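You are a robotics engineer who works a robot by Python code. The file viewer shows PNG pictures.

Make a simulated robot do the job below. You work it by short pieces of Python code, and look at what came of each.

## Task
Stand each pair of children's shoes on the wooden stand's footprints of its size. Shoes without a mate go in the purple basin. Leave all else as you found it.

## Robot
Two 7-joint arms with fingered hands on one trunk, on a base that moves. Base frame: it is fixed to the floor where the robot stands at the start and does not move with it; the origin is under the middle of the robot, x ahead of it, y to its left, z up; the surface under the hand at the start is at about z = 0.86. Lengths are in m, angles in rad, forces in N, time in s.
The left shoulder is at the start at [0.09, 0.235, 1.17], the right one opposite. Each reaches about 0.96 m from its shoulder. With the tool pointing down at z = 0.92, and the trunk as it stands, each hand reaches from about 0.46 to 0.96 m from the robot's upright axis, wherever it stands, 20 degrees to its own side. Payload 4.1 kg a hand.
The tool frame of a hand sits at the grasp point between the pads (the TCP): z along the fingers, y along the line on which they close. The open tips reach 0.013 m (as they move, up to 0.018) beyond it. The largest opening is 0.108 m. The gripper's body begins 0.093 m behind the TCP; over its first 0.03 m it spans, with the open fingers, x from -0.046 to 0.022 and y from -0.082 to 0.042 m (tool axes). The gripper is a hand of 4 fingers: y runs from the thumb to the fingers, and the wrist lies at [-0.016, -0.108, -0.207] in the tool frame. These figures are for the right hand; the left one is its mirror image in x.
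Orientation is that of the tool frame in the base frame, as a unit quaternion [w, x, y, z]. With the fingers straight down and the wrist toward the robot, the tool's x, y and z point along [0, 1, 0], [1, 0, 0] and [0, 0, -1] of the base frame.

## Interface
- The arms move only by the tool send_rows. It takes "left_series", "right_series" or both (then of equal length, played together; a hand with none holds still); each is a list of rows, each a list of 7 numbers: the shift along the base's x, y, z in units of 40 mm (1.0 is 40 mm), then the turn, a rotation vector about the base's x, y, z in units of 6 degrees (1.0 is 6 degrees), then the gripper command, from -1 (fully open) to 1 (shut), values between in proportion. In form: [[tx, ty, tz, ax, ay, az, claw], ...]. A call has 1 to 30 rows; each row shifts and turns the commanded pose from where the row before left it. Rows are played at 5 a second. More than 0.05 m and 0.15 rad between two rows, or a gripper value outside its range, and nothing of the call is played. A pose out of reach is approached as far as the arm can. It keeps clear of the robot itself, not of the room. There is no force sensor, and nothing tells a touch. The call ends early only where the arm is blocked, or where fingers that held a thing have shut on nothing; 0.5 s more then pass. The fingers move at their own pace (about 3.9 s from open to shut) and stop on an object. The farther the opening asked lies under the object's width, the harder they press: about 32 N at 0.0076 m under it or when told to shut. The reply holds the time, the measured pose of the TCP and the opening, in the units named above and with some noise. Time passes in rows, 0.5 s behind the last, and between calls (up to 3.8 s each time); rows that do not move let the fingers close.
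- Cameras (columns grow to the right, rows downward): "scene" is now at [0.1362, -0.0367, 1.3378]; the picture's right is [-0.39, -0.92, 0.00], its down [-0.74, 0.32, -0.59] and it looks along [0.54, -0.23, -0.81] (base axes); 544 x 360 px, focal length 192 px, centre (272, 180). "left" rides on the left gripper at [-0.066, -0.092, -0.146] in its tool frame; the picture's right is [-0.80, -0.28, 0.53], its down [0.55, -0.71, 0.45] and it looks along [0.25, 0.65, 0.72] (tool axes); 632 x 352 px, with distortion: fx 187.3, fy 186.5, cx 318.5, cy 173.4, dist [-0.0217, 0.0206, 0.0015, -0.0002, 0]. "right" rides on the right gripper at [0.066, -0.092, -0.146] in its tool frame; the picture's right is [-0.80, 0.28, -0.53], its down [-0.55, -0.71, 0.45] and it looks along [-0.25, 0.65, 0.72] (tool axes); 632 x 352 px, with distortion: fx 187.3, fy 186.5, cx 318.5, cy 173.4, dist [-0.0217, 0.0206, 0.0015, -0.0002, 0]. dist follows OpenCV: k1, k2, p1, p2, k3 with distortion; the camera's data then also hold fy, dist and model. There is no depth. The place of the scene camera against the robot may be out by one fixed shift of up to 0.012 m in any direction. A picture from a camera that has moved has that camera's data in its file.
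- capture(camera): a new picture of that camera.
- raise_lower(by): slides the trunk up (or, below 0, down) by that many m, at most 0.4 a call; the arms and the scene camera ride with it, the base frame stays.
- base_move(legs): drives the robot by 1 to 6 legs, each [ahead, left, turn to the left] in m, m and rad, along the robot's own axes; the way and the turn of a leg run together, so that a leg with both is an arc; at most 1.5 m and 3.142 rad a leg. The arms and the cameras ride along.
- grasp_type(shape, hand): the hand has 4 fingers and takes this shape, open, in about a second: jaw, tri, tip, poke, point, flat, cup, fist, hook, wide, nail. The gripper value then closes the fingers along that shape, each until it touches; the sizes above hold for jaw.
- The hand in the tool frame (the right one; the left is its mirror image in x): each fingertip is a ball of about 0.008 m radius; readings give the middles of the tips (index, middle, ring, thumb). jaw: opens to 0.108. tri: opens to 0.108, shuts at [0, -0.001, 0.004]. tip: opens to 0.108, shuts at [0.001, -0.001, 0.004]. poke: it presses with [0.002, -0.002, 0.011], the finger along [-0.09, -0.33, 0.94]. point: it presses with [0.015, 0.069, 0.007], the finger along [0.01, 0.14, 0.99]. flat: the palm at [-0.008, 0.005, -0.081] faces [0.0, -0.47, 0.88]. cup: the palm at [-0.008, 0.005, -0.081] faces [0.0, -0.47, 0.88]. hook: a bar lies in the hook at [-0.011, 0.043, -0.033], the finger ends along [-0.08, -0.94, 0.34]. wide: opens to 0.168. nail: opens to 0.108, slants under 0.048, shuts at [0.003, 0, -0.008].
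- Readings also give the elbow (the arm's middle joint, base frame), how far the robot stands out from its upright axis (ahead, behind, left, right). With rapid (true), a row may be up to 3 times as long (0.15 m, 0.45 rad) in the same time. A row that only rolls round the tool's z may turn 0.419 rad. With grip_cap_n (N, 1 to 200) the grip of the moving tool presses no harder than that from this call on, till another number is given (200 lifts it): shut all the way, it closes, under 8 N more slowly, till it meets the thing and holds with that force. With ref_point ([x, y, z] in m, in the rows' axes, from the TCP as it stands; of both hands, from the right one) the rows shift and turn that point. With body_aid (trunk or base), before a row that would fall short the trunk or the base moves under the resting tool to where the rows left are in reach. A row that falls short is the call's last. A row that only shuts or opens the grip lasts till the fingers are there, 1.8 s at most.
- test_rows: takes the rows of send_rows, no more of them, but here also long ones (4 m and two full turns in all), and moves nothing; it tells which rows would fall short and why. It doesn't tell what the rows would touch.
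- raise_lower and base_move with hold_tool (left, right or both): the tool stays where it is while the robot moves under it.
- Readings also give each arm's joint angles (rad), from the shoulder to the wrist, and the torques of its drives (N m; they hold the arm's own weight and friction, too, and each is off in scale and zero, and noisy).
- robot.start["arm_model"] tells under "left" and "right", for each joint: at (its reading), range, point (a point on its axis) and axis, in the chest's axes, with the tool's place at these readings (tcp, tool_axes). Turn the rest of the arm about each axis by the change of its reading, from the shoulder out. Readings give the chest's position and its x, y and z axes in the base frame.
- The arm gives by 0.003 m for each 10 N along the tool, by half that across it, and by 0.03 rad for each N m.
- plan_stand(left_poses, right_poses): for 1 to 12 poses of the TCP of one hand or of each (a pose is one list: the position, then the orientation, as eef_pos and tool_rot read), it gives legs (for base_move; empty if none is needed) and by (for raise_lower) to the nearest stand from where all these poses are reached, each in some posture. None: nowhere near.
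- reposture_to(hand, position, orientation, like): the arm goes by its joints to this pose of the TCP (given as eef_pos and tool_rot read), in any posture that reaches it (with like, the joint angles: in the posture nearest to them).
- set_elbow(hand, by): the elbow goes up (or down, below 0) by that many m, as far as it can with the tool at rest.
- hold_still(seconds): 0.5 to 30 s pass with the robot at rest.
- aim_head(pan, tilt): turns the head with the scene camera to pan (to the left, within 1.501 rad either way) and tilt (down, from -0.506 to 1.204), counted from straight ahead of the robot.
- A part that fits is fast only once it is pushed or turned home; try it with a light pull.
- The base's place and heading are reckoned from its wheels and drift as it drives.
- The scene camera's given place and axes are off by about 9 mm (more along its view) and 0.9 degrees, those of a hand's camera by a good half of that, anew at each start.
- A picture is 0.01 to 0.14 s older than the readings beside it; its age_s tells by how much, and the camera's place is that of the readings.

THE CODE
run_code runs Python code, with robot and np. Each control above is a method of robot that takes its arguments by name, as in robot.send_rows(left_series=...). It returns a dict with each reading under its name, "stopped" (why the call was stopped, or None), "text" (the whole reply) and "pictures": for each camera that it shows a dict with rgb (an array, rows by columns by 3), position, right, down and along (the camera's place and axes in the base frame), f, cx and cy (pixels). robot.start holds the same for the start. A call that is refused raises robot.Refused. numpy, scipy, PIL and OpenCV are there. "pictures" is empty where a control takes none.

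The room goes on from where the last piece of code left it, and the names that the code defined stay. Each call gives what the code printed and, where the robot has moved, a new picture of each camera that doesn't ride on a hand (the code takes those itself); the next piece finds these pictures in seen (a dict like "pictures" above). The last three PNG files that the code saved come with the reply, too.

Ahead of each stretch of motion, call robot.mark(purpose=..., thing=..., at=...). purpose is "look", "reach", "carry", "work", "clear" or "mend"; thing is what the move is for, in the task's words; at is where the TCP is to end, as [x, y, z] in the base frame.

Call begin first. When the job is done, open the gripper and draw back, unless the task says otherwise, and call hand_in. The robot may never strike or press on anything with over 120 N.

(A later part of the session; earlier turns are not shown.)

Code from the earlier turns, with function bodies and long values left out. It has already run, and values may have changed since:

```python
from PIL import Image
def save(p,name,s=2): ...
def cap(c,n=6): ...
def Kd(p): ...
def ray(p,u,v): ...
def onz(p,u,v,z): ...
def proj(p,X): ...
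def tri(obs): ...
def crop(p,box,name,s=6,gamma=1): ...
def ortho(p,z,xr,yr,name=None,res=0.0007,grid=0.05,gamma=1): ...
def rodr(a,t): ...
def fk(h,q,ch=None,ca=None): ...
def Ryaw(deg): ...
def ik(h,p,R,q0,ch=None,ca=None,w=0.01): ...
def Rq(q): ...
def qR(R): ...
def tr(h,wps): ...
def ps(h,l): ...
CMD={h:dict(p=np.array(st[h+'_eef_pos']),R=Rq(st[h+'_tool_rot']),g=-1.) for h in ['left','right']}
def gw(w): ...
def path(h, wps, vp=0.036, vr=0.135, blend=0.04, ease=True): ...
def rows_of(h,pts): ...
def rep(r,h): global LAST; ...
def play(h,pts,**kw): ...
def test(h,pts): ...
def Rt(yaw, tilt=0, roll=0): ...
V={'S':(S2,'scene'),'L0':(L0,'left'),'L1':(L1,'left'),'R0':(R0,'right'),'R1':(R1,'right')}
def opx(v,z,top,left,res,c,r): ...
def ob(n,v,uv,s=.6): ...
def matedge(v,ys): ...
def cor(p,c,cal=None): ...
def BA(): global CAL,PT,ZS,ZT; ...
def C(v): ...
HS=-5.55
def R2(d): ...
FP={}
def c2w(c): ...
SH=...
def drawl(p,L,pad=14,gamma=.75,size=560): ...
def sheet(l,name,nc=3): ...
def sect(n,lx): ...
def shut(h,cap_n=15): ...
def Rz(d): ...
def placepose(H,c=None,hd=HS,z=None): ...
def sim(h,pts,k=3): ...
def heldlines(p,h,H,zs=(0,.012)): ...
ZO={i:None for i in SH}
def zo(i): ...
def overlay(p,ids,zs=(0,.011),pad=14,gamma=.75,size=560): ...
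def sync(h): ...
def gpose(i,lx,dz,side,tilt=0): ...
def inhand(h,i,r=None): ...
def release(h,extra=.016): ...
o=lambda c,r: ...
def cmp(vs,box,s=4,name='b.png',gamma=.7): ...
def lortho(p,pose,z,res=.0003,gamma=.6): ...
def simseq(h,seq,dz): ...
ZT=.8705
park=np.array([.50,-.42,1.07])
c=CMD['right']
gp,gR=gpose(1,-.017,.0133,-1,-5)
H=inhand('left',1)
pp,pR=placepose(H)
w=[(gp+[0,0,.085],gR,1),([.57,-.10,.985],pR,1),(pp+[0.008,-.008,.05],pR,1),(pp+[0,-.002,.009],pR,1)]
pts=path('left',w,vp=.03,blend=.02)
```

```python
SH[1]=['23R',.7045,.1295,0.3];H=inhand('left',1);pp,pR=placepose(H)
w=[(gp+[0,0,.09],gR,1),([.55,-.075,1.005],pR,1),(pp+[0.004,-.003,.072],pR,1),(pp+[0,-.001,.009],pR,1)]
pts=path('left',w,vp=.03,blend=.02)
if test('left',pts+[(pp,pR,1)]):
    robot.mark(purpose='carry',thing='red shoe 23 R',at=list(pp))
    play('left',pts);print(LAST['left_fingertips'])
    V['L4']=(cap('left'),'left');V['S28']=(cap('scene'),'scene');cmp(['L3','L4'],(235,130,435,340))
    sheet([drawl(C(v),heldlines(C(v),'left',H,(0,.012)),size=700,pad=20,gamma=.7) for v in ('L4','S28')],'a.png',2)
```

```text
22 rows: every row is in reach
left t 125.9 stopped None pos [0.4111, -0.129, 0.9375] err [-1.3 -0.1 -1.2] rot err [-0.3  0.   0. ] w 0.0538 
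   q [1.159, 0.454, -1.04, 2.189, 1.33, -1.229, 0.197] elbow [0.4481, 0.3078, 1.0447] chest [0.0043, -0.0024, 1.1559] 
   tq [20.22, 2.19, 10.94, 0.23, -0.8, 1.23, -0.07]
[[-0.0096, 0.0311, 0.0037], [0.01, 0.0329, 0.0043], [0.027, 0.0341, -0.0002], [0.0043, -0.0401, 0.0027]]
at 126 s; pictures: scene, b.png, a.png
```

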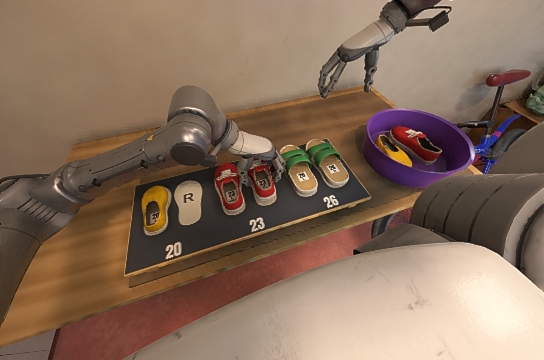

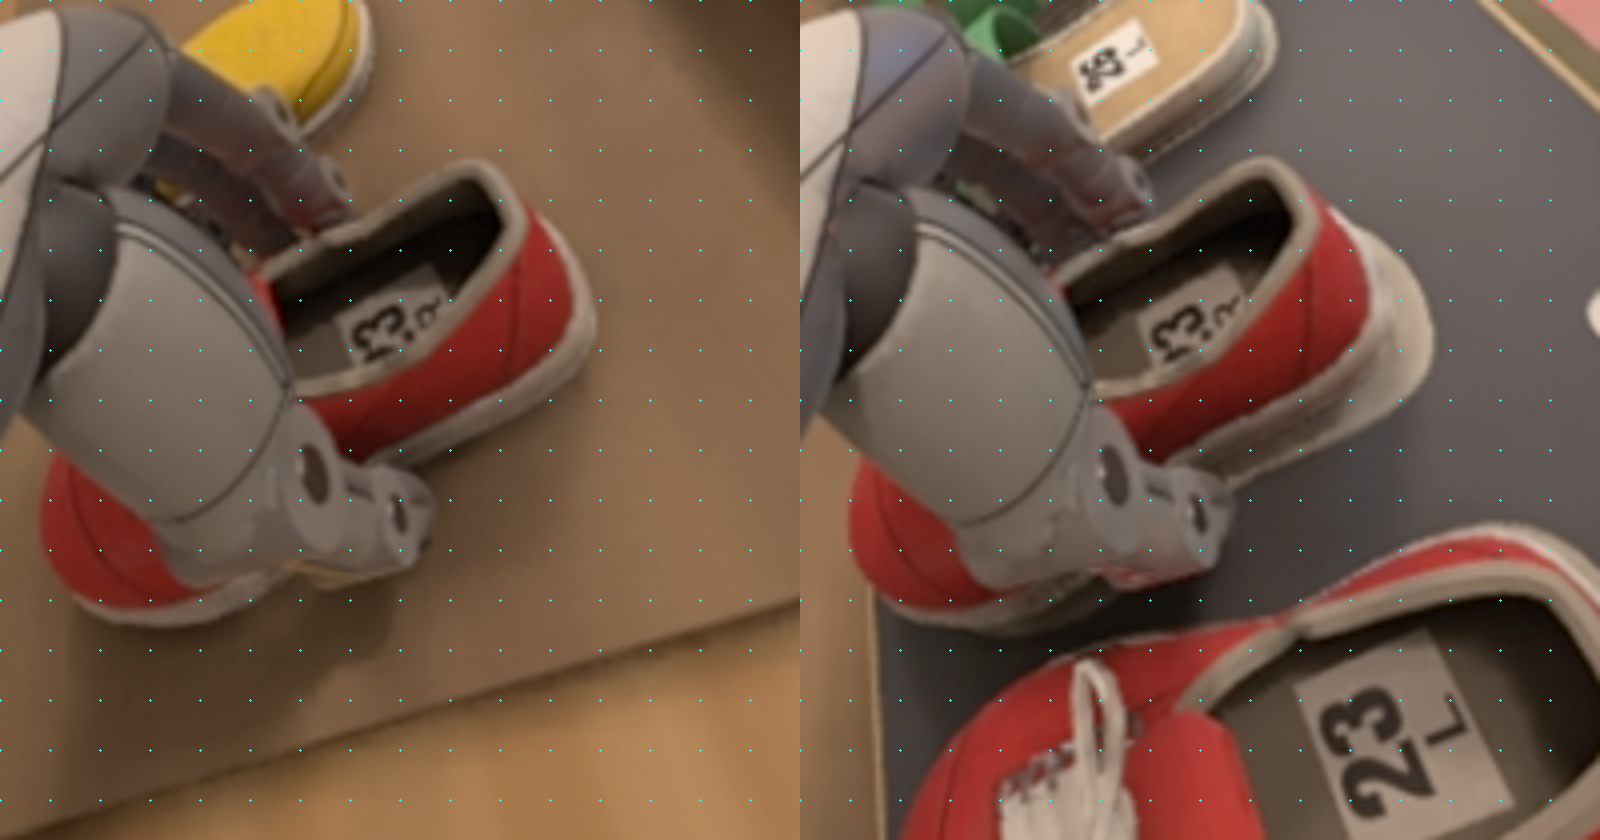

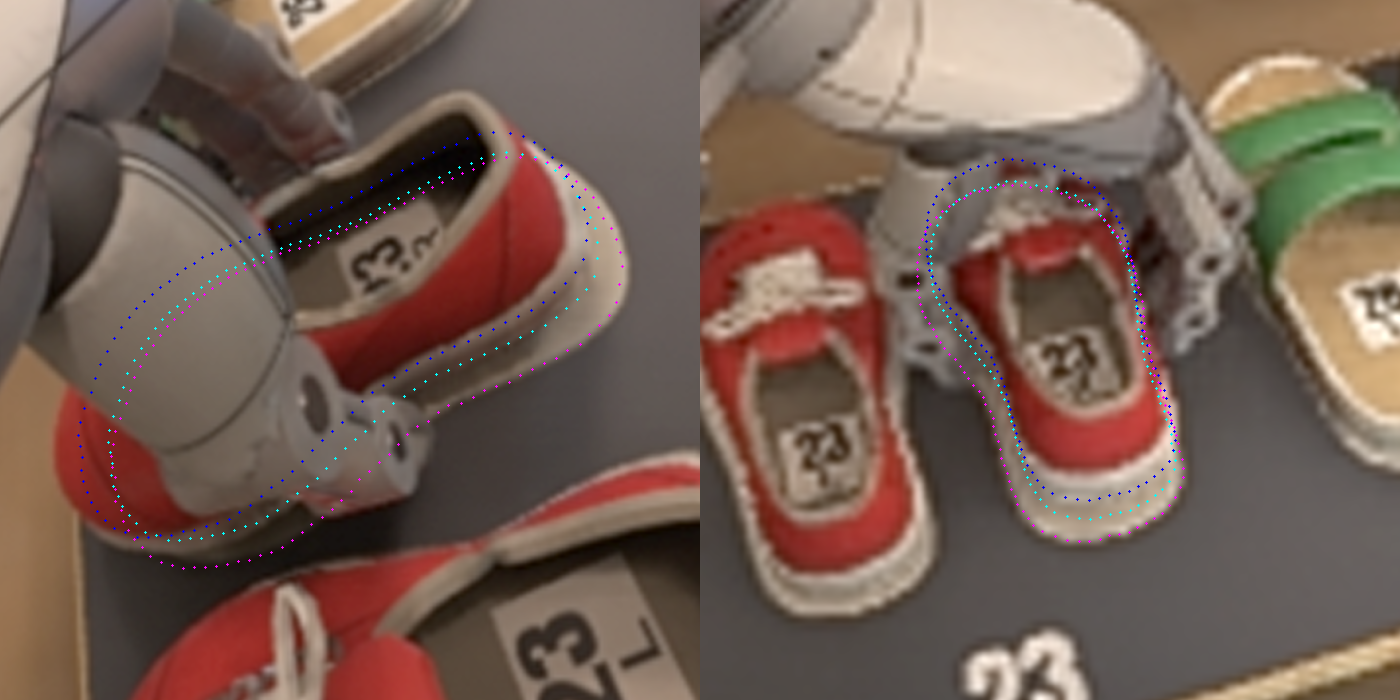

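```python
pp=pp+[-.003,0,.0005]
play('left',path('left',[(pp,pR,1)],vp=.005))
robot.mark(purpose='clear',thing='red shoe 23 R',at=list(pp+[0,0,.09]))
release('left',.014)
SH[2]=['20R',.7055,.013,188]
gp,gR=gpose(2,-.031,.018,-1,-5);print(gp,(np.array(LAST['left_fingertips'])@gR.T+gp)[:,2]-ZT)
c=CMD['left']
cands={'a':[(c['p']+[0,0,.085],c['R'],c['g']),([.67,-.01,1.0],Rt(-35,-5),gw(.075)),(gp+[0,0,.06],gR,gw(.075))],
 'b':[(c['p']+[0,0,.085],c['R'],c['g']),([.62,-.04,1.0],Rt(0,-5),gw(.075)),(gp+[0,0,.06],gR,gw(.075))]}
for k,w in cands.items():
    pts=path('left',w,blend=.025,vr=.145);print(k)
    test('left',pts+[(gp+[0,0,.03],gR,gw(.07)),(gp,gR,gw(.07))]);sim('left',pts+[(gp,gR,0)],4)
print('camera',gp+gR@[-.066,-.092,-.146])
```

```text
left t 126.8 stopped None pos [0.409, -0.1274, 0.9302] err [-0.4  0.5  0. ] rot err [-0.4 -0.1 -0.1] w 0.0538 
   q [1.143, 0.456, -1.054, 2.197, 1.309, -1.223, 0.197] elbow [0.444, 0.3088, 1.0419] chest [0.0042, -0.0024, 1.1559] 
   tq [18.47, 1.24, 10.37, 0.72, -0.56, 1.15, 0.03]
left t 128.3 stopped None pos [0.4088, -0.1274, 0.93] err [-0.6  0.5 -0.2] rot err [-0.4 -0.1 -0.1] w 0.0691 
   q [1.143, 0.456, -1.054, 2.197, 1.309, -1.223, 0.197] elbow [0.4421, 0.309, 1.0417] chest [0.0042, -0.0024, 1.1559] 
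   tq [19.13, 1.89, 10.87, 0.36, -0.8, 1.24, -0.01]
[[-0.0089, 0.0427, 0.0055], [0.0095, 0.041, 0.0037], [0.0271, 0.0424, -0.0004], [0.0049, -0.0437, 0.003]]
[0.736 0.018 0.889] [0.013 0.013 0.016 0.015]
a
31 rows: every row is in reach
0 [ 0.409 -0.128  0.942] [ 1.168  0.454 -1.035  2.183  1.346 -1.235  0.197] 0.0 elbow [0.448 0.305 1.049]
4 [ 0.461 -0.104  1.012] [ 1.255  0.54  -0.914  2.154  1.407 -1.288  0.345] 0.0 elbow [0.456 0.327 1.096]
8 [ 0.589 -0.047  1.005] [ 1.211  0.634 -0.911  1.999  1.18  -1.3    0.599] 0.0 elbow [0.443 0.365 1.093]
12 [ 0.676 -0.007  0.995] [ 1.209  0.609 -0.945  1.848  0.911 -1.405  0.985] 0.0 elbow [0.445 0.356 1.088]
16 [ 0.692 -0.001  0.983] [ 1.225  0.495 -0.998  1.782  0.693 -1.709  1.494] 0.0 elbow [0.454 0.314 1.076]
20 [0.708 0.006 0.97 ] [ 1.288  0.36  -1.049  1.576  0.671 -1.977  1.943] 0.0 elbow [0.464 0.257 1.082]
24 [0.724 0.013 0.958] [ 1.538  0.306 -1.348  1.276  1.125 -1.977  2.511] 0.0 elbow [0.475 0.207 1.162]
28 [0.736 0.018 0.948] [ 1.634  0.146 -1.479  0.863  1.382 -1.977  2.71 ] 0.0 elbow [0.464 0.138 1.177]
29 [0.736 0.018 0.889] [ 1.558  0.097 -1.523  0.805  1.346 -1.901  2.712] 0.0 elbow [0.46  0.13  1.142]
b
30 rows: every row is in reach
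0 [ 0.409 -0.128  0.943] [ 1.169  0.455 -1.035  2.183  1.346 -1.236  0.198] 0.0 elbow [0.448 0.305 1.05 ]
4 [ 0.439 -0.115  1.013] [ 1.261  0.513 -0.931  2.207  1.349 -1.301  0.451] 0.0 elbow [0.458 0.317 1.094]
8 [ 0.511 -0.085  1.008] [ 1.219  0.556 -0.96   2.202  1.03  -1.431  0.923] 0.0 elbow [0.45  0.336 1.083]
12 [ 0.583 -0.055  1.003] [ 1.226  0.525 -0.998  2.093  0.813 -1.651  1.341] 0.0 elbow [0.453 0.324 1.081]
16 [ 0.639 -0.03   0.991] [ 1.254  0.429 -1.028  1.895  0.7   -1.908  1.726] 0.0 elbow [0.46  0.286 1.078]
20 [ 0.678 -0.011  0.974] [ 1.448  0.404 -1.246  1.646  0.948 -1.977  2.276] 0.0 elbow [0.474 0.253 1.142]
24 [0.717 0.009 0.957] [ 1.596  0.276 -1.418  1.216  1.265 -1.977  2.646] 0.0 elbow [0.473 0.189 1.18 ]
28 [0.736 0.018 0.889] [ 1.558  0.097 -1.523  0.805  1.346 -1.901  2.712] 0.0 elbow [0.46  0.13  1.142]
camera [ 0.801 -0.065  1.04 ]
at 128 s; pictures: scene
```

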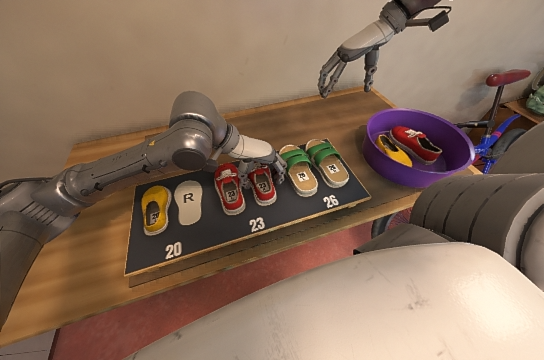

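```python
gp,gR=gpose(2,-.031,.019,-1,-5)
robot.mark(purpose='reach',thing='yellow shoe 20 R',at=list(gp))
pts=path('left',[(c['p']+[0,0,.085],c['R'],c['g']),([.62,-.04,1.0],Rt(0,-5),gw(.075)),(gp+[0,0,.06],gR,gw(.075))],blend=.025,vr=.145)
play('left',pts)
V['L5']=(cap('left'),'left');V['S29']=(cap('scene'),'scene')
ZO[1]='s';SH[1]=['23R',*FP['23R']['c'],HS]
sheet([overlay(C('L5'),[2],zs=(0,.007),pad=10,size=700),overlay(C('S29'),[1,5],zs=(0,.012),size=700)],'a.png',2)
```

```text
left t 134.4 stopped None pos [0.7348, 0.0182, 0.9484] err [-1.3 -0.1 -1.1] rot err [-0.   0.4 -0.1] w 0.0756 
   q [1.754, 0.166, -1.726, 0.911, 1.655, -1.85, 2.74] elbow [0.4579, 0.135, 1.2167] chest [0.0042, -0.0027, 1.1565] 
   tq [25.78, 7.46, 6.17, -5.35, -1.2, -0.3, -0.07]
at 134 s; pictures: scene, a.png
```

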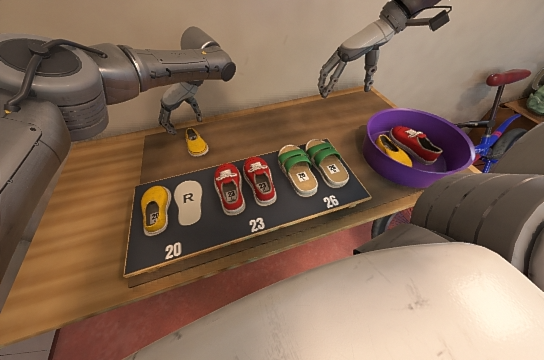

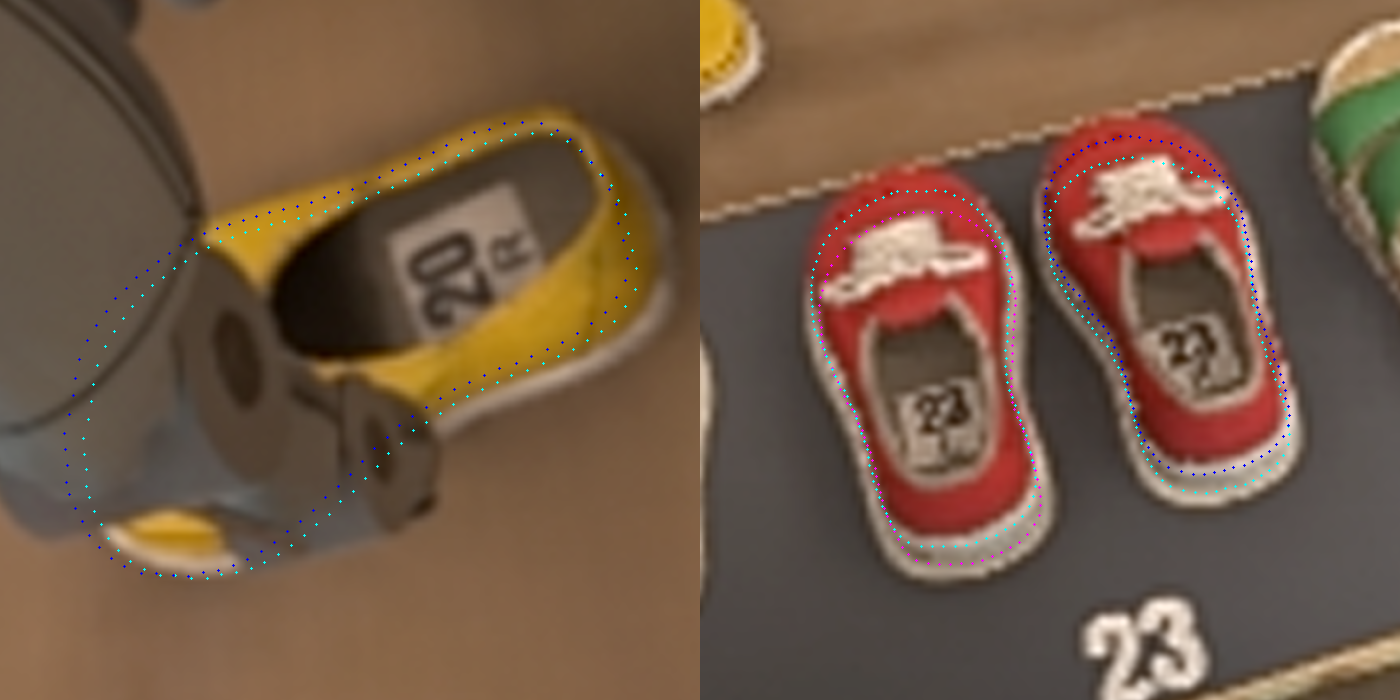

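```python
SH[2]=['20R',.709,.0128,187]
gp,gR=gpose(2,-.031,.019,-1,-5)
play('left',path('left',[(gp,gR,gw(.064))],vp=.022))
shut('left',8);H=inhand('left',2)
V['L6']=(cap('left'),'left')
pp,pR=placepose(H)
robot.mark(purpose='carry',thing='yellow shoe 20 R',at=list(pp))
play('left',[(gp+[0,0,z],gR,1) for z in (.001,.005,.015,.025,.03)]);print(LAST['left_fingertips'])
V['L7']=(cap('left'),'left');cmp(['L6','L7'],(235,130,435,340))
w=[(gp+[-.015,0,.075],Rt(85,-5),1),([.61,.05,1.0],Rt(-5,-5),1),(pp+[0.008,0,.062],pR,1),(pp+[0,-.001,.009],pR,1)]
pts=path('left',w,vp=.032,vr=.145,blend=.02);test('left',pts+[(pp,pR,1)]);sim('left',pts,4)
```

```text
left t 135.8 stopped None pos [0.7397, 0.018, 0.89] err [0.1 0.4 0.5] rot err [ 0.   0.1 -0.2] w 0.0647 
   q [1.663, 0.113, -1.751, 0.852, 1.585, -1.784, 2.73] elbow [0.461, 0.1253, 1.1768] chest [0.0042, -0.0026, 1.1565] 
   tq [25.26, 6.74, 5.78, -5.7, -1.19, -0.36, 0.0]
left t 138.4 stopped None pos [0.7387, 0.0171, 0.8895] err [-0.9 -0.5 -0. ] rot err [ 0.2  0.1 -0.2] w 0.0408 
   q [1.663, 0.119, -1.749, 0.864, 1.585, -1.784, 2.737] elbow [0.4624, 0.1296, 1.179] chest [0.0042, -0.0028, 1.1565] 
   tq [25.91, 6.6, 6.33, -5.06, -0.84, -0.51, -0.12]
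[[-0.0091, 0.0246, 0.0033], [0.0099, 0.0269, 0.0041], [0.0274, 0.0277, -0.0003], [0.0032, -0.0305, 0.0026]]
left t 139.9 stopped None pos [0.7401, 0.0163, 0.9191] err [ 0.5 -1.3 -0.4] rot err [ 0.1 -0.1 -0.2] w 0.0395 
   q [1.716, 0.141, -1.752, 0.89, 1.627, -1.805, 2.731] elbow [0.4637, 0.1307, 1.1996] chest [0.0043, -0.0028, 1.1561] 
   tq [25.59, 7.83, 6.03, -5.32, -1.28, -0.33, -0.06]
[[-0.0091, 0.0246, 0.0033], [0.01, 0.0281, 0.0034], [0.0274, 0.0277, -0.0003], [0.0032, -0.0305, 0.0026]]
28 rows: every row is in reach
0 [0.736 0.018 0.93 ] [ 1.729  0.162 -1.751  0.932  1.618 -1.794  2.709] 0.0 elbow [0.463 0.135 1.207]
4 [0.698 0.025 0.973] [ 1.825  0.461 -1.747  1.568  1.442 -1.631  2.576] 0.0 elbow [0.463 0.233 1.278]
8 [0.655 0.037 0.986] [ 1.835  0.702 -1.772  1.968  1.166 -1.397  2.287] 0.0 elbow [0.444 0.32  1.304]
12 [0.613 0.049 0.999] [ 1.811  0.927 -1.784  2.185  0.969 -1.081  1.86 ] 0.0 elbow [0.411 0.4   1.31 ]
16 [0.548 0.057 0.999] [ 1.808  1.1   -1.826  2.325  0.971 -0.715  1.341] 0.0 elbow [0.374 0.454 1.314]
20 [0.482 0.065 0.998] [ 1.936  1.162 -1.921  2.391  1.491 -0.417  0.469] 0.0001 elbow [0.348 0.463 1.348]
24 [0.424 0.07  0.973] [ 1.771  1.161 -1.682  2.396  1.995 -0.587 -0.313] 0.0 elbow [0.36  0.473 1.31 ]
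26 [0.419 0.07  0.943] [ 1.737  1.133 -1.751  2.414  1.869 -0.523 -0.261] 0.0 elbow [0.369 0.469 1.297]
at 140 s; pictures: scene, b.png
```

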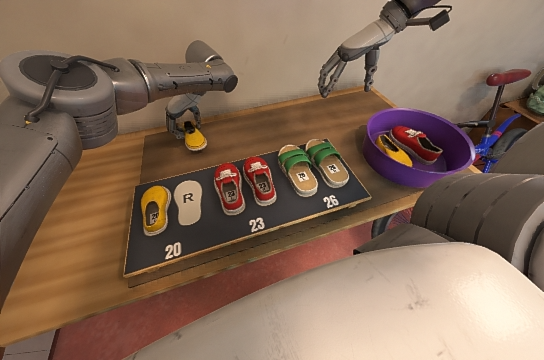

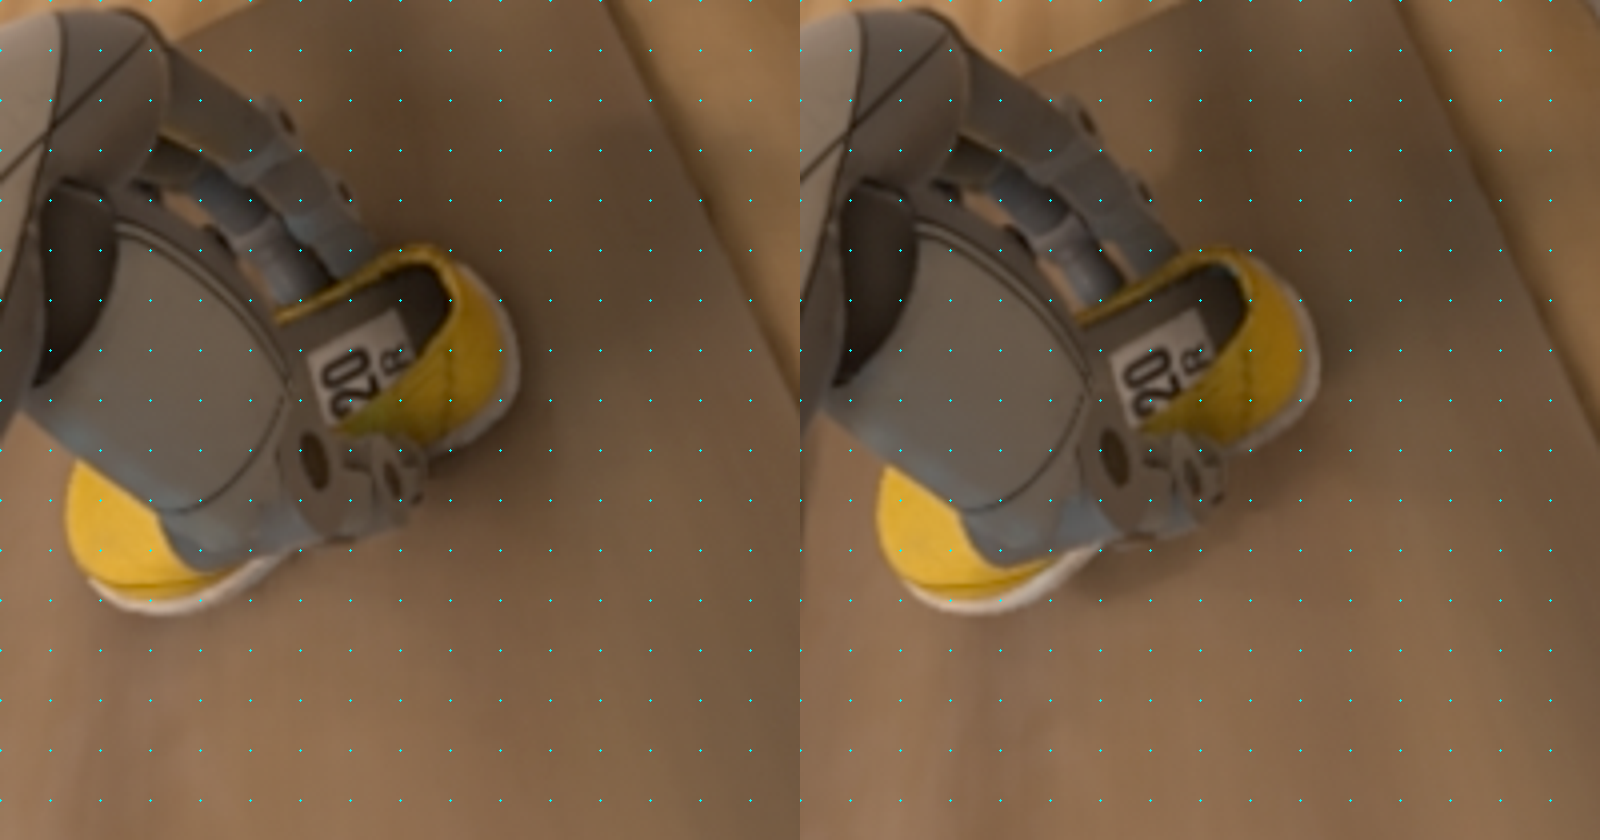

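```python
play('left',path('left',[([.69,.035,.93],Rt(15,-5),1)],vr=.145));print(LAST['left_fingertips'])
V['L8']=(cap('left'),'left');cmp(['L7','L8'],(235,130,435,340))
w=[([.60,.06,1.0],Rt(-55,-5),1),(pp+[0.008,0,.058],pR,1),(pp+[0,-.001,.011],pR,1)]
pts=path('left',w,vp=.032,vr=.145,blend=.02);test('left',pts+[(pp,pR,1)])
```

```text
left t 143.6 stopped None pos [0.69, 0.0332, 0.9295] err [ 0.  -1.8 -0.5] rot err [ 0.3  0.1 -0.4] w 0.0396 
   q [1.759, 0.702, -1.876, 1.89, 0.972, -1.131, 2.086] elbow [0.4516, 0.3331, 1.2712] chest [0.0047, -0.0025, 1.1576] 
   tq [23.23, 5.2, 10.36, -4.5, -1.19, 0.04, -0.02]
[[-0.0091, 0.0246, 0.0033], [0.0096, 0.027, 0.0042], [0.0274, 0.0277, -0.0003], [0.0032, -0.0305, 0.0026]]
19 rows: every row is in reach
at 144 s; pictures: scene, b.png
```

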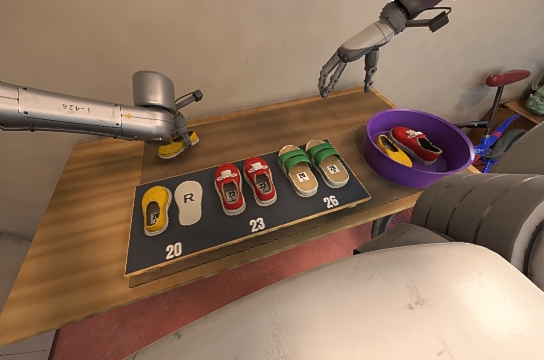

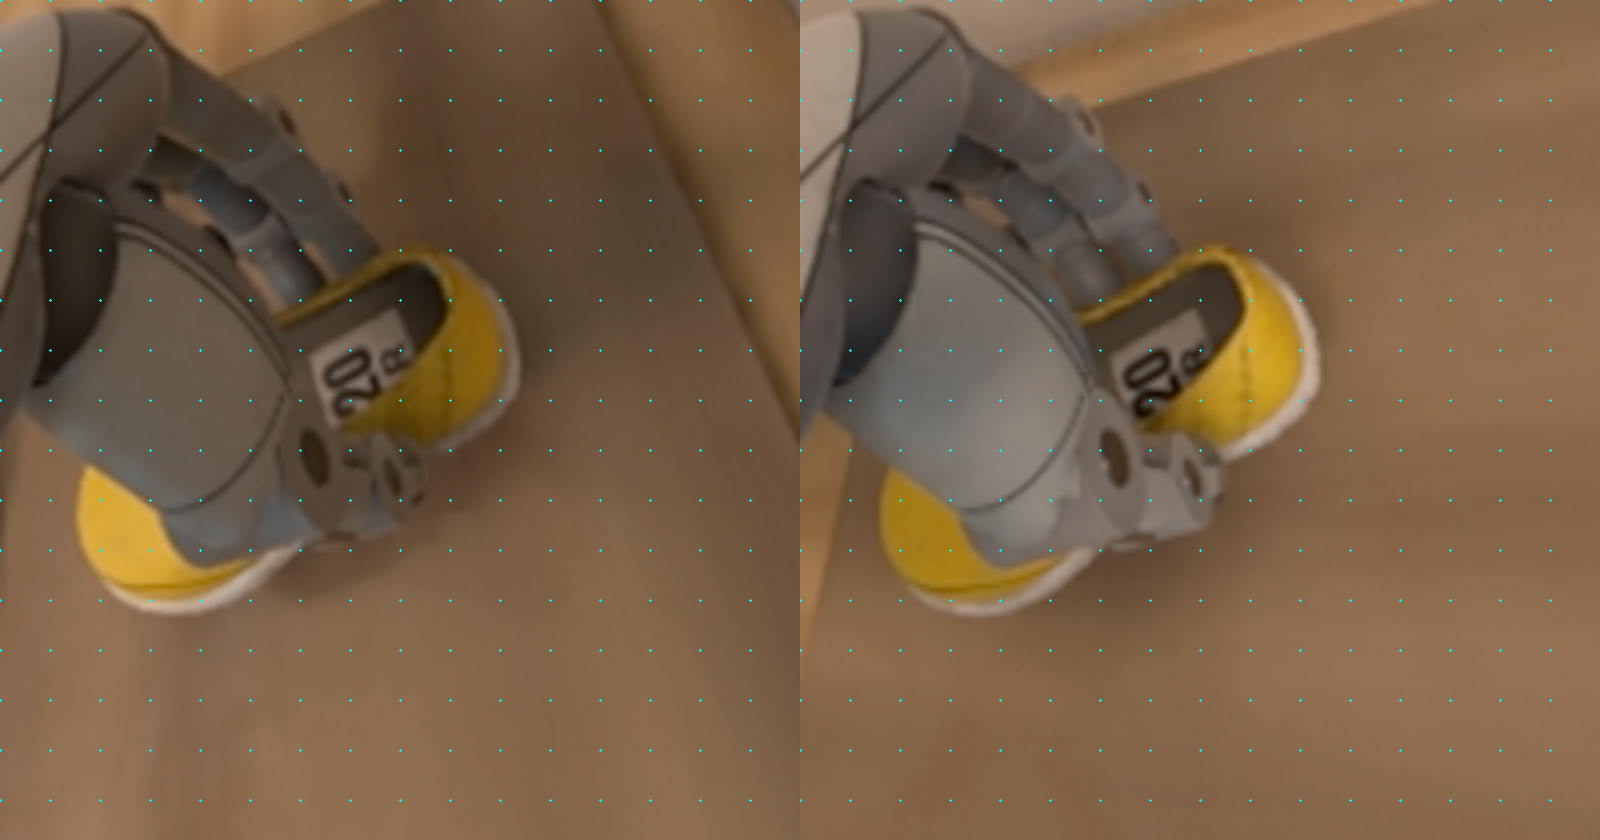

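```python
play('left',pts);print(LAST['left_fingertips'])
V['L9']=(cap('left'),'left');V['S30']=(cap('scene'),'scene')
sheet([drawl(C(v),heldlines(C(v),'left',H,(0,.007)),size=800,pad=15,gamma=.7) for v in ('L9','S30')],'a.png',2)
```

```text
left t 147.7 stopped None pos [0.4187, 0.0701, 0.9462] err [-0.6  0.2  0.7] rot err [-0.3 -0.   0.2] w 0.0398 
   q [1.824, 1.122, -1.841, 2.424, 1.906, -0.456, -0.283] elbow [0.3673, 0.4621, 1.3213] chest [0.0033, -0.0018, 1.1566] 
   tq [16.95, 2.32, 9.4, -3.58, -0.59, 1.08, -0.01]
[[-0.0091, 0.0246, 0.0033], [0.0095, 0.027, 0.0042], [0.0274, 0.0277, -0.0003], [0.0032, -0.0305, 0.0026]]
at 148 s; pictures: scene, a.png
```

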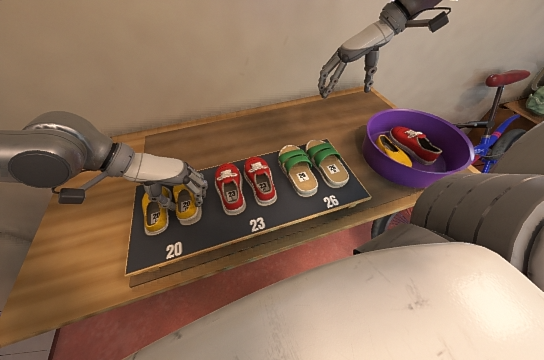

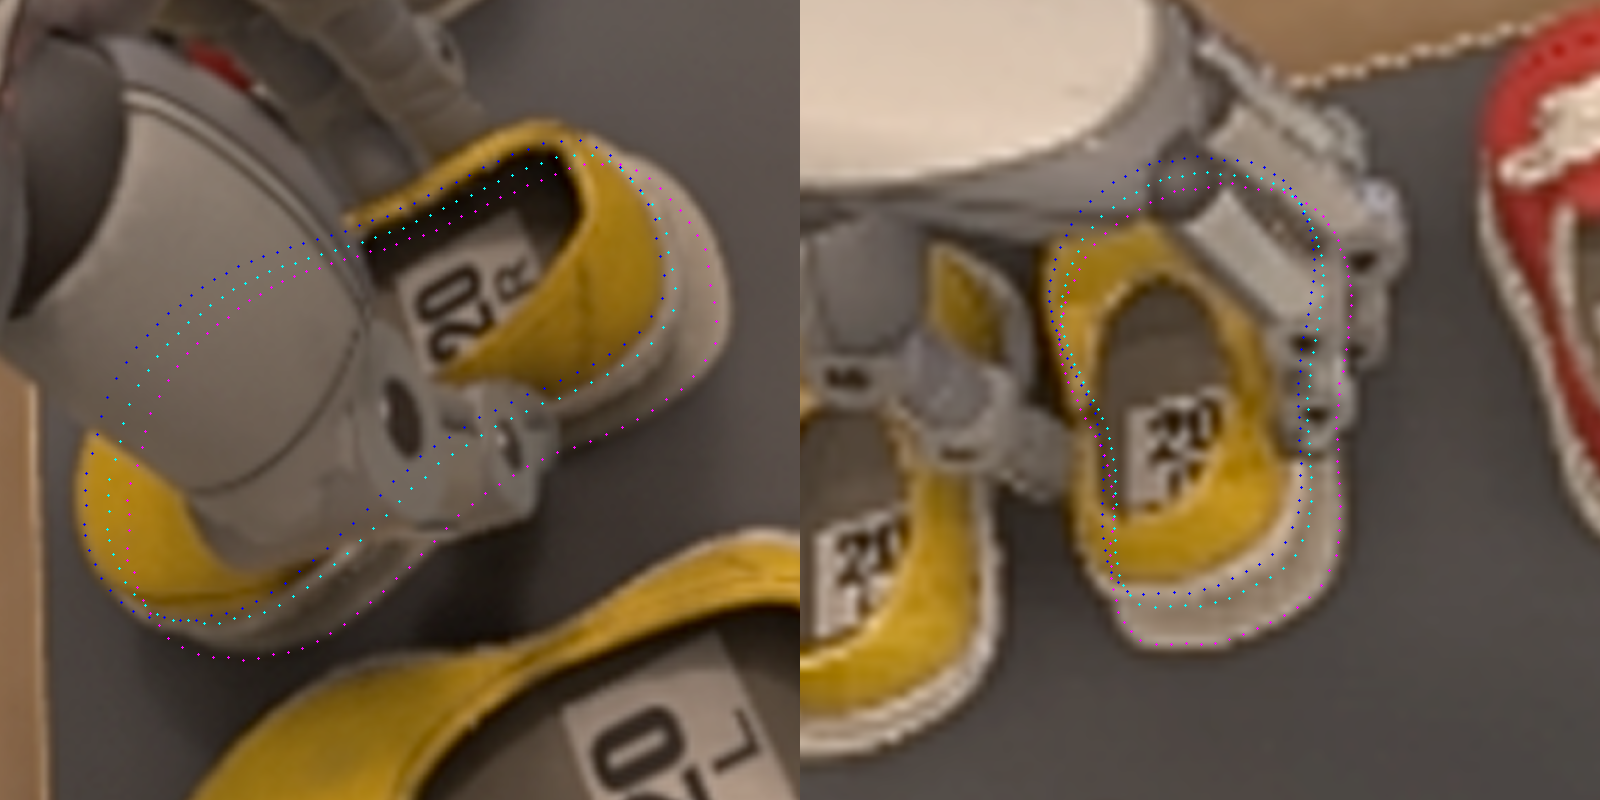

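```python
pp=pp+[0,-.003,.0005]
play('left',path('left',[(pp,pR,1)],vp=.005))
park=np.array([.50,.27,1.08])
robot.mark(purpose='clear',thing='yellow shoe 20 R',at=list(park))
release('left',.018)
c=CMD['left']
pts=path('left',[(c['p']+[0,0,.08],c['R'],c['g']),(park,Rt(-75,0),-1)],blend=.025,vp=.03)
if test('left',pts): play('left',pts)
V['S31']=(cap('scene'),'scene');V['L10']=(cap('left'),'left');V['R30']=(cap('right'),'right')
crop(V['S31'][0],(110,80,500,290),'a.png',4,.85)
Image.fromarray(np.vstack([V['L10'][0]['rgb'],V['R30'][0]['rgb']])).resize((1264,1408),Image.LANCZOS).save('b.png')
ZO[2]='s';SH[2]=['20R',*FP['20R']['c'],HS]
sheet([overlay(C('S31'),ids,zs=(0,),pad=8) for ids in ([8,2],[5,1],[3,6])],'c.png')
```

```text
left t 149.2 stopped None pos [0.4191, 0.0656, 0.9359] err [-0.2 -2.3  0.9] rot err [-0.1 -0.1 -0.1] w 0.0396 
   q [1.813, 1.105, -1.866, 2.426, 1.85, -0.431, -0.253] elbow [0.3723, 0.4582, 1.3153] chest [0.0033, -0.002, 1.1566] 
   tq [16.76, 2.44, 8.48, -2.73, -0.52, 1.01, -0.04]
left t 150.5 stopped None pos [0.419, 0.0656, 0.9359] err [-0.3 -2.3  0.9] rot err [-0.3 -0.   0.2] w 0.0562 
   q [1.812, 1.105, -1.866, 2.426, 1.852, -0.433, -0.253] elbow [0.3723, 0.4582, 1.3153] chest [0.0033, -0.002, 1.1566] 
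   tq [16.87, 1.87, 8.8, -2.61, -0.45, 1.07, -0.03]
[[-0.0091, 0.037, 0.0048], [0.0096, 0.0362, 0.0041], [0.0263, 0.0371, 0.0005], [0.0041, -0.0373, 0.003]]
13 rows: every row is in reach
left t 154.2 stopped None pos [0.4984, 0.2686, 1.0806] err [-1.6 -1.4  0.6] rot err [ 0.2 -0.1 -0.4] w 0.1041 
   q [1.89, 1.644, -1.648, 2.194, 2.288, -0.922, -0.569] elbow [0.2033, 0.5706, 1.3291] chest [0.0041, -0.0012, 1.158] 
   tq [13.4, -2.51, 10.2, -5.31, -0.42, 1.02, 0.01]
at 154 s; pictures: scene, a.png, b.png, c.png
```

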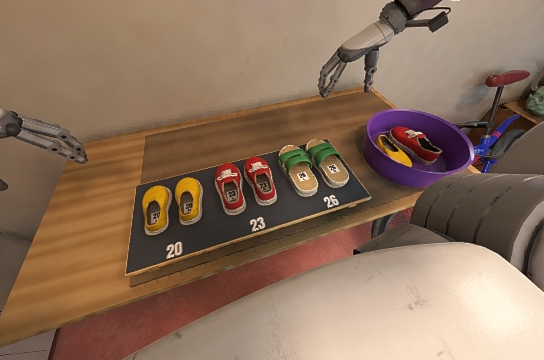

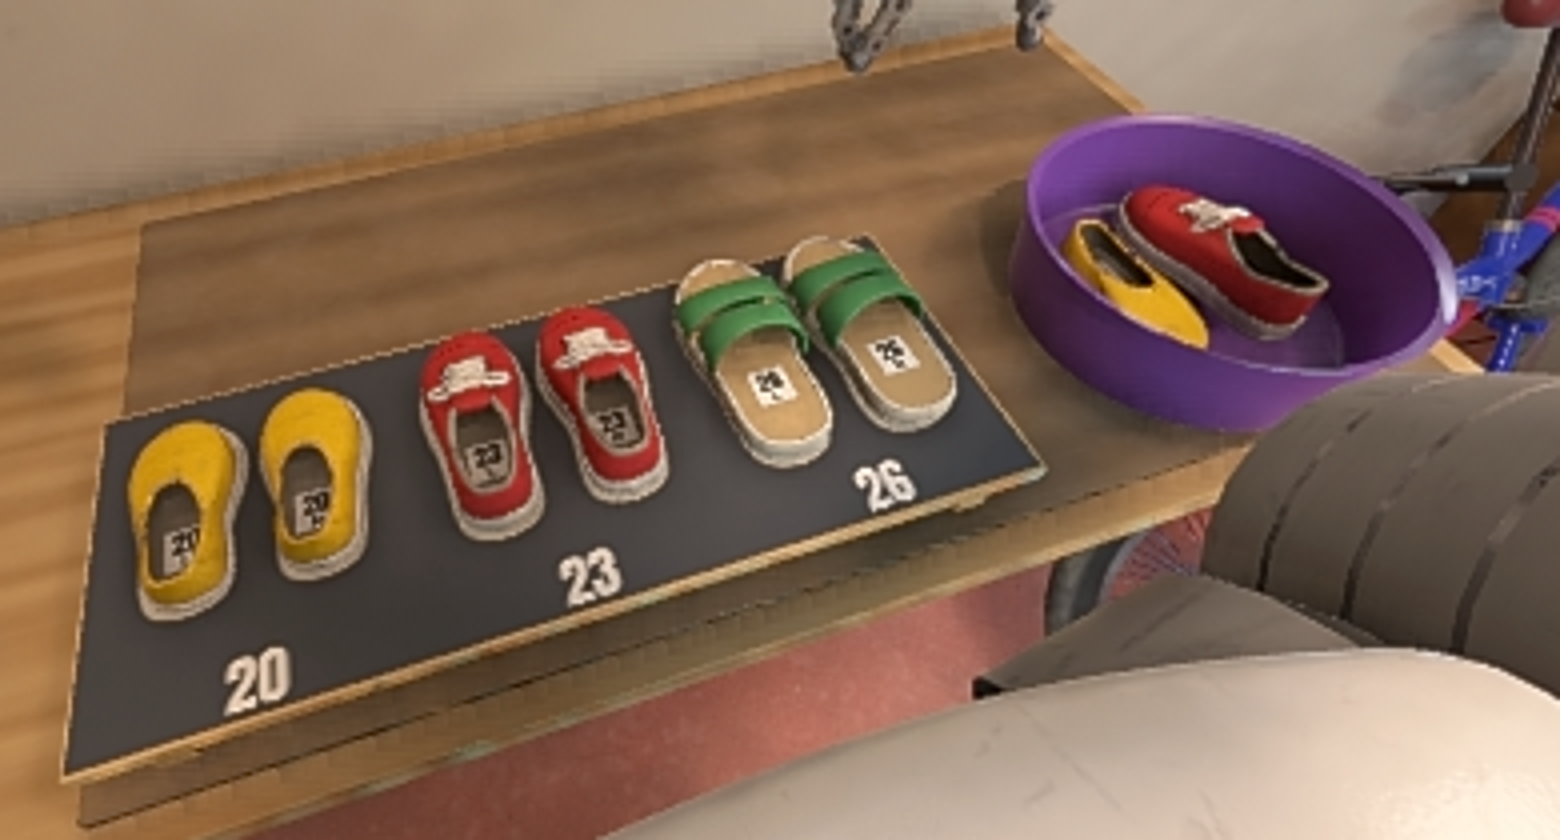

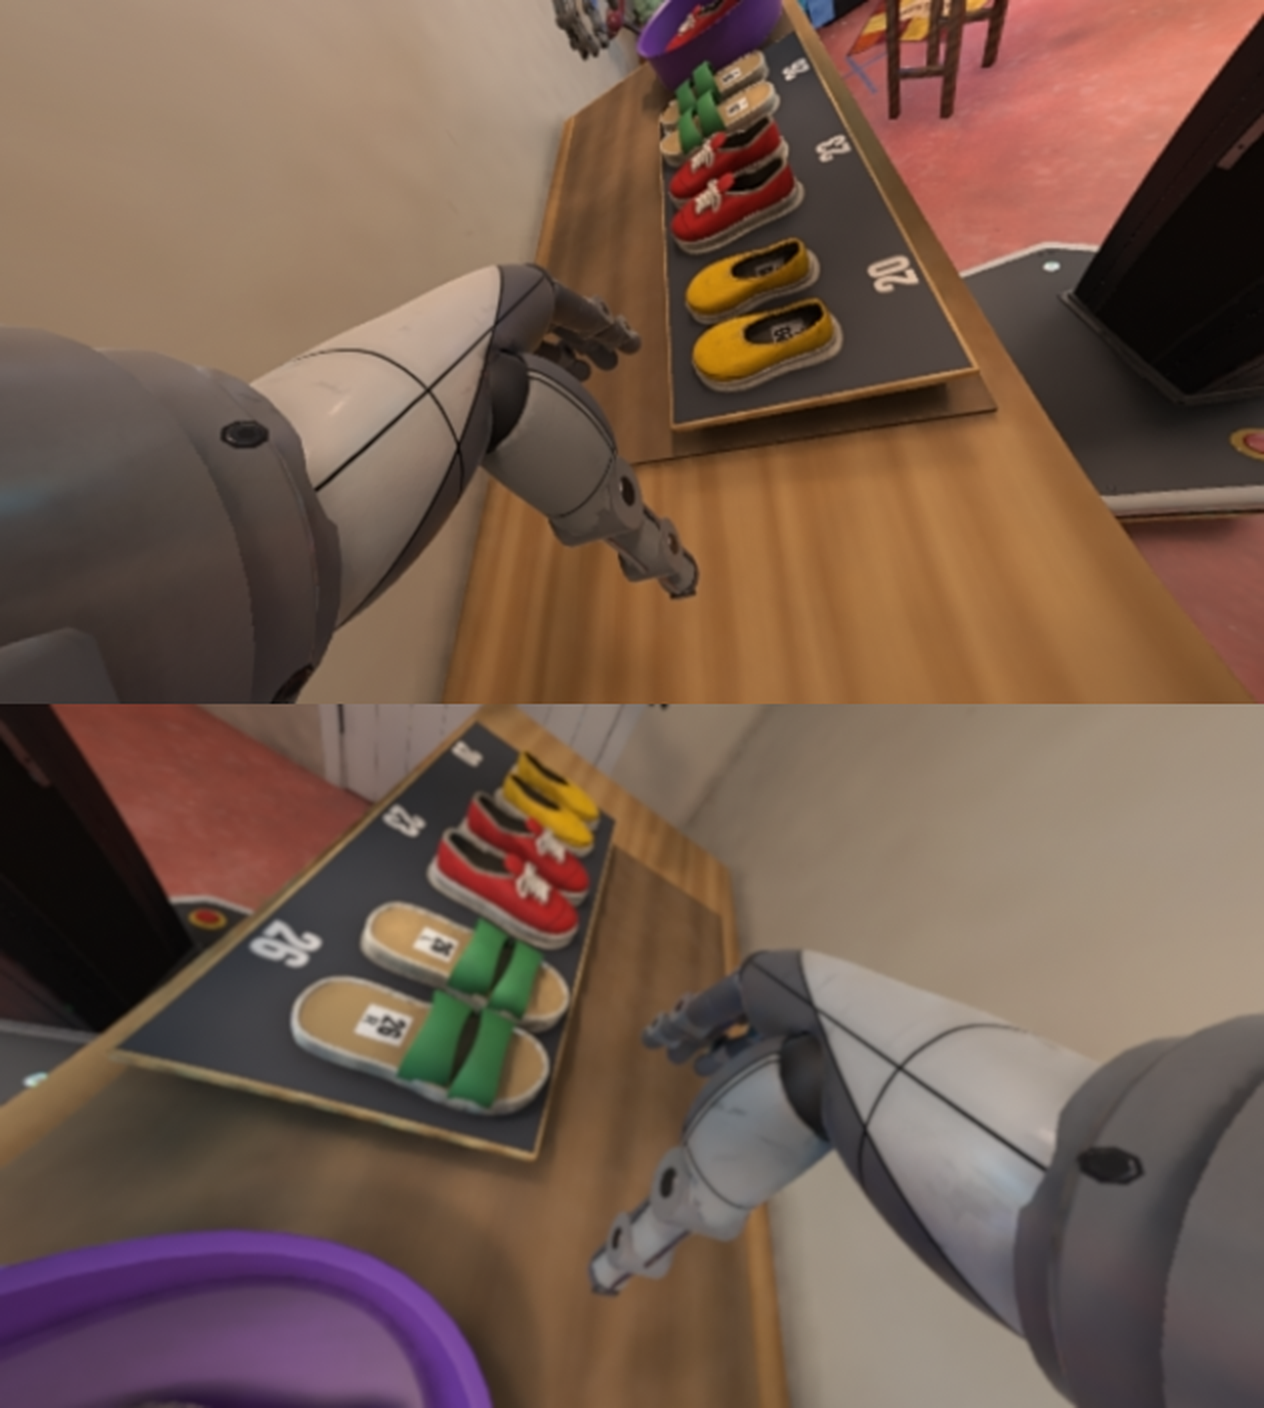

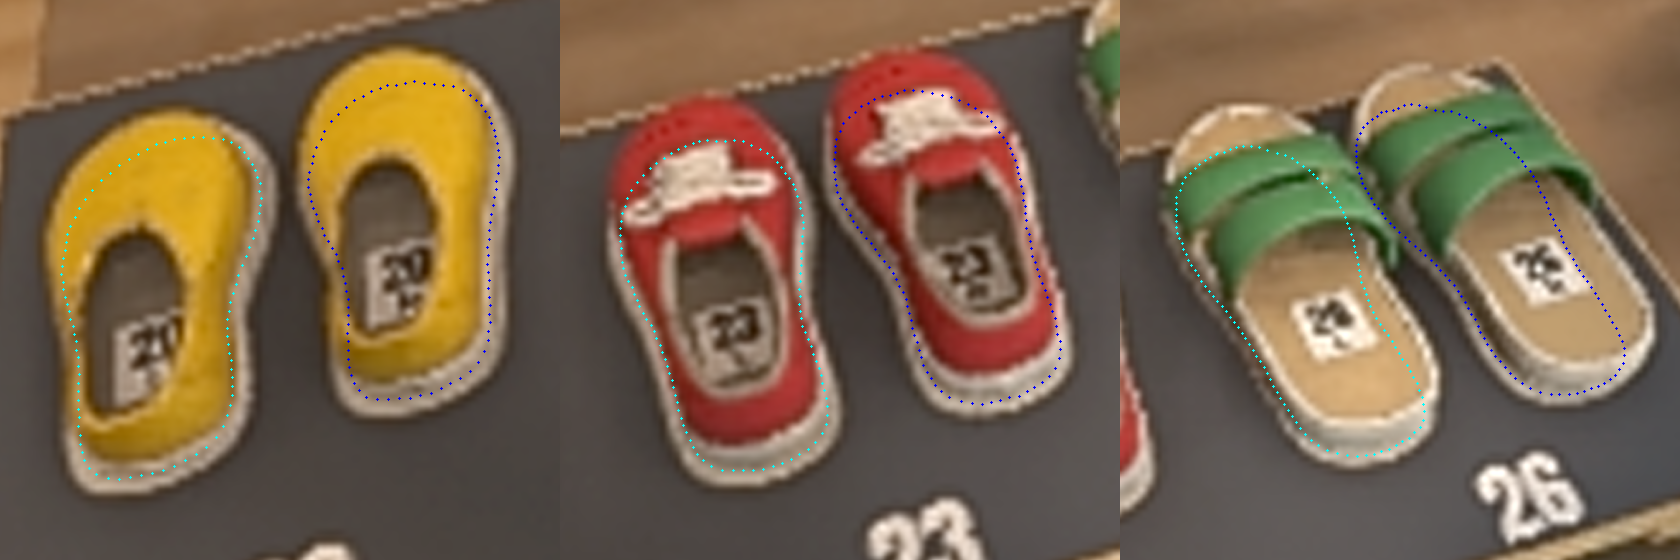

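Request:
hand_in()

```text
Handed in.
```

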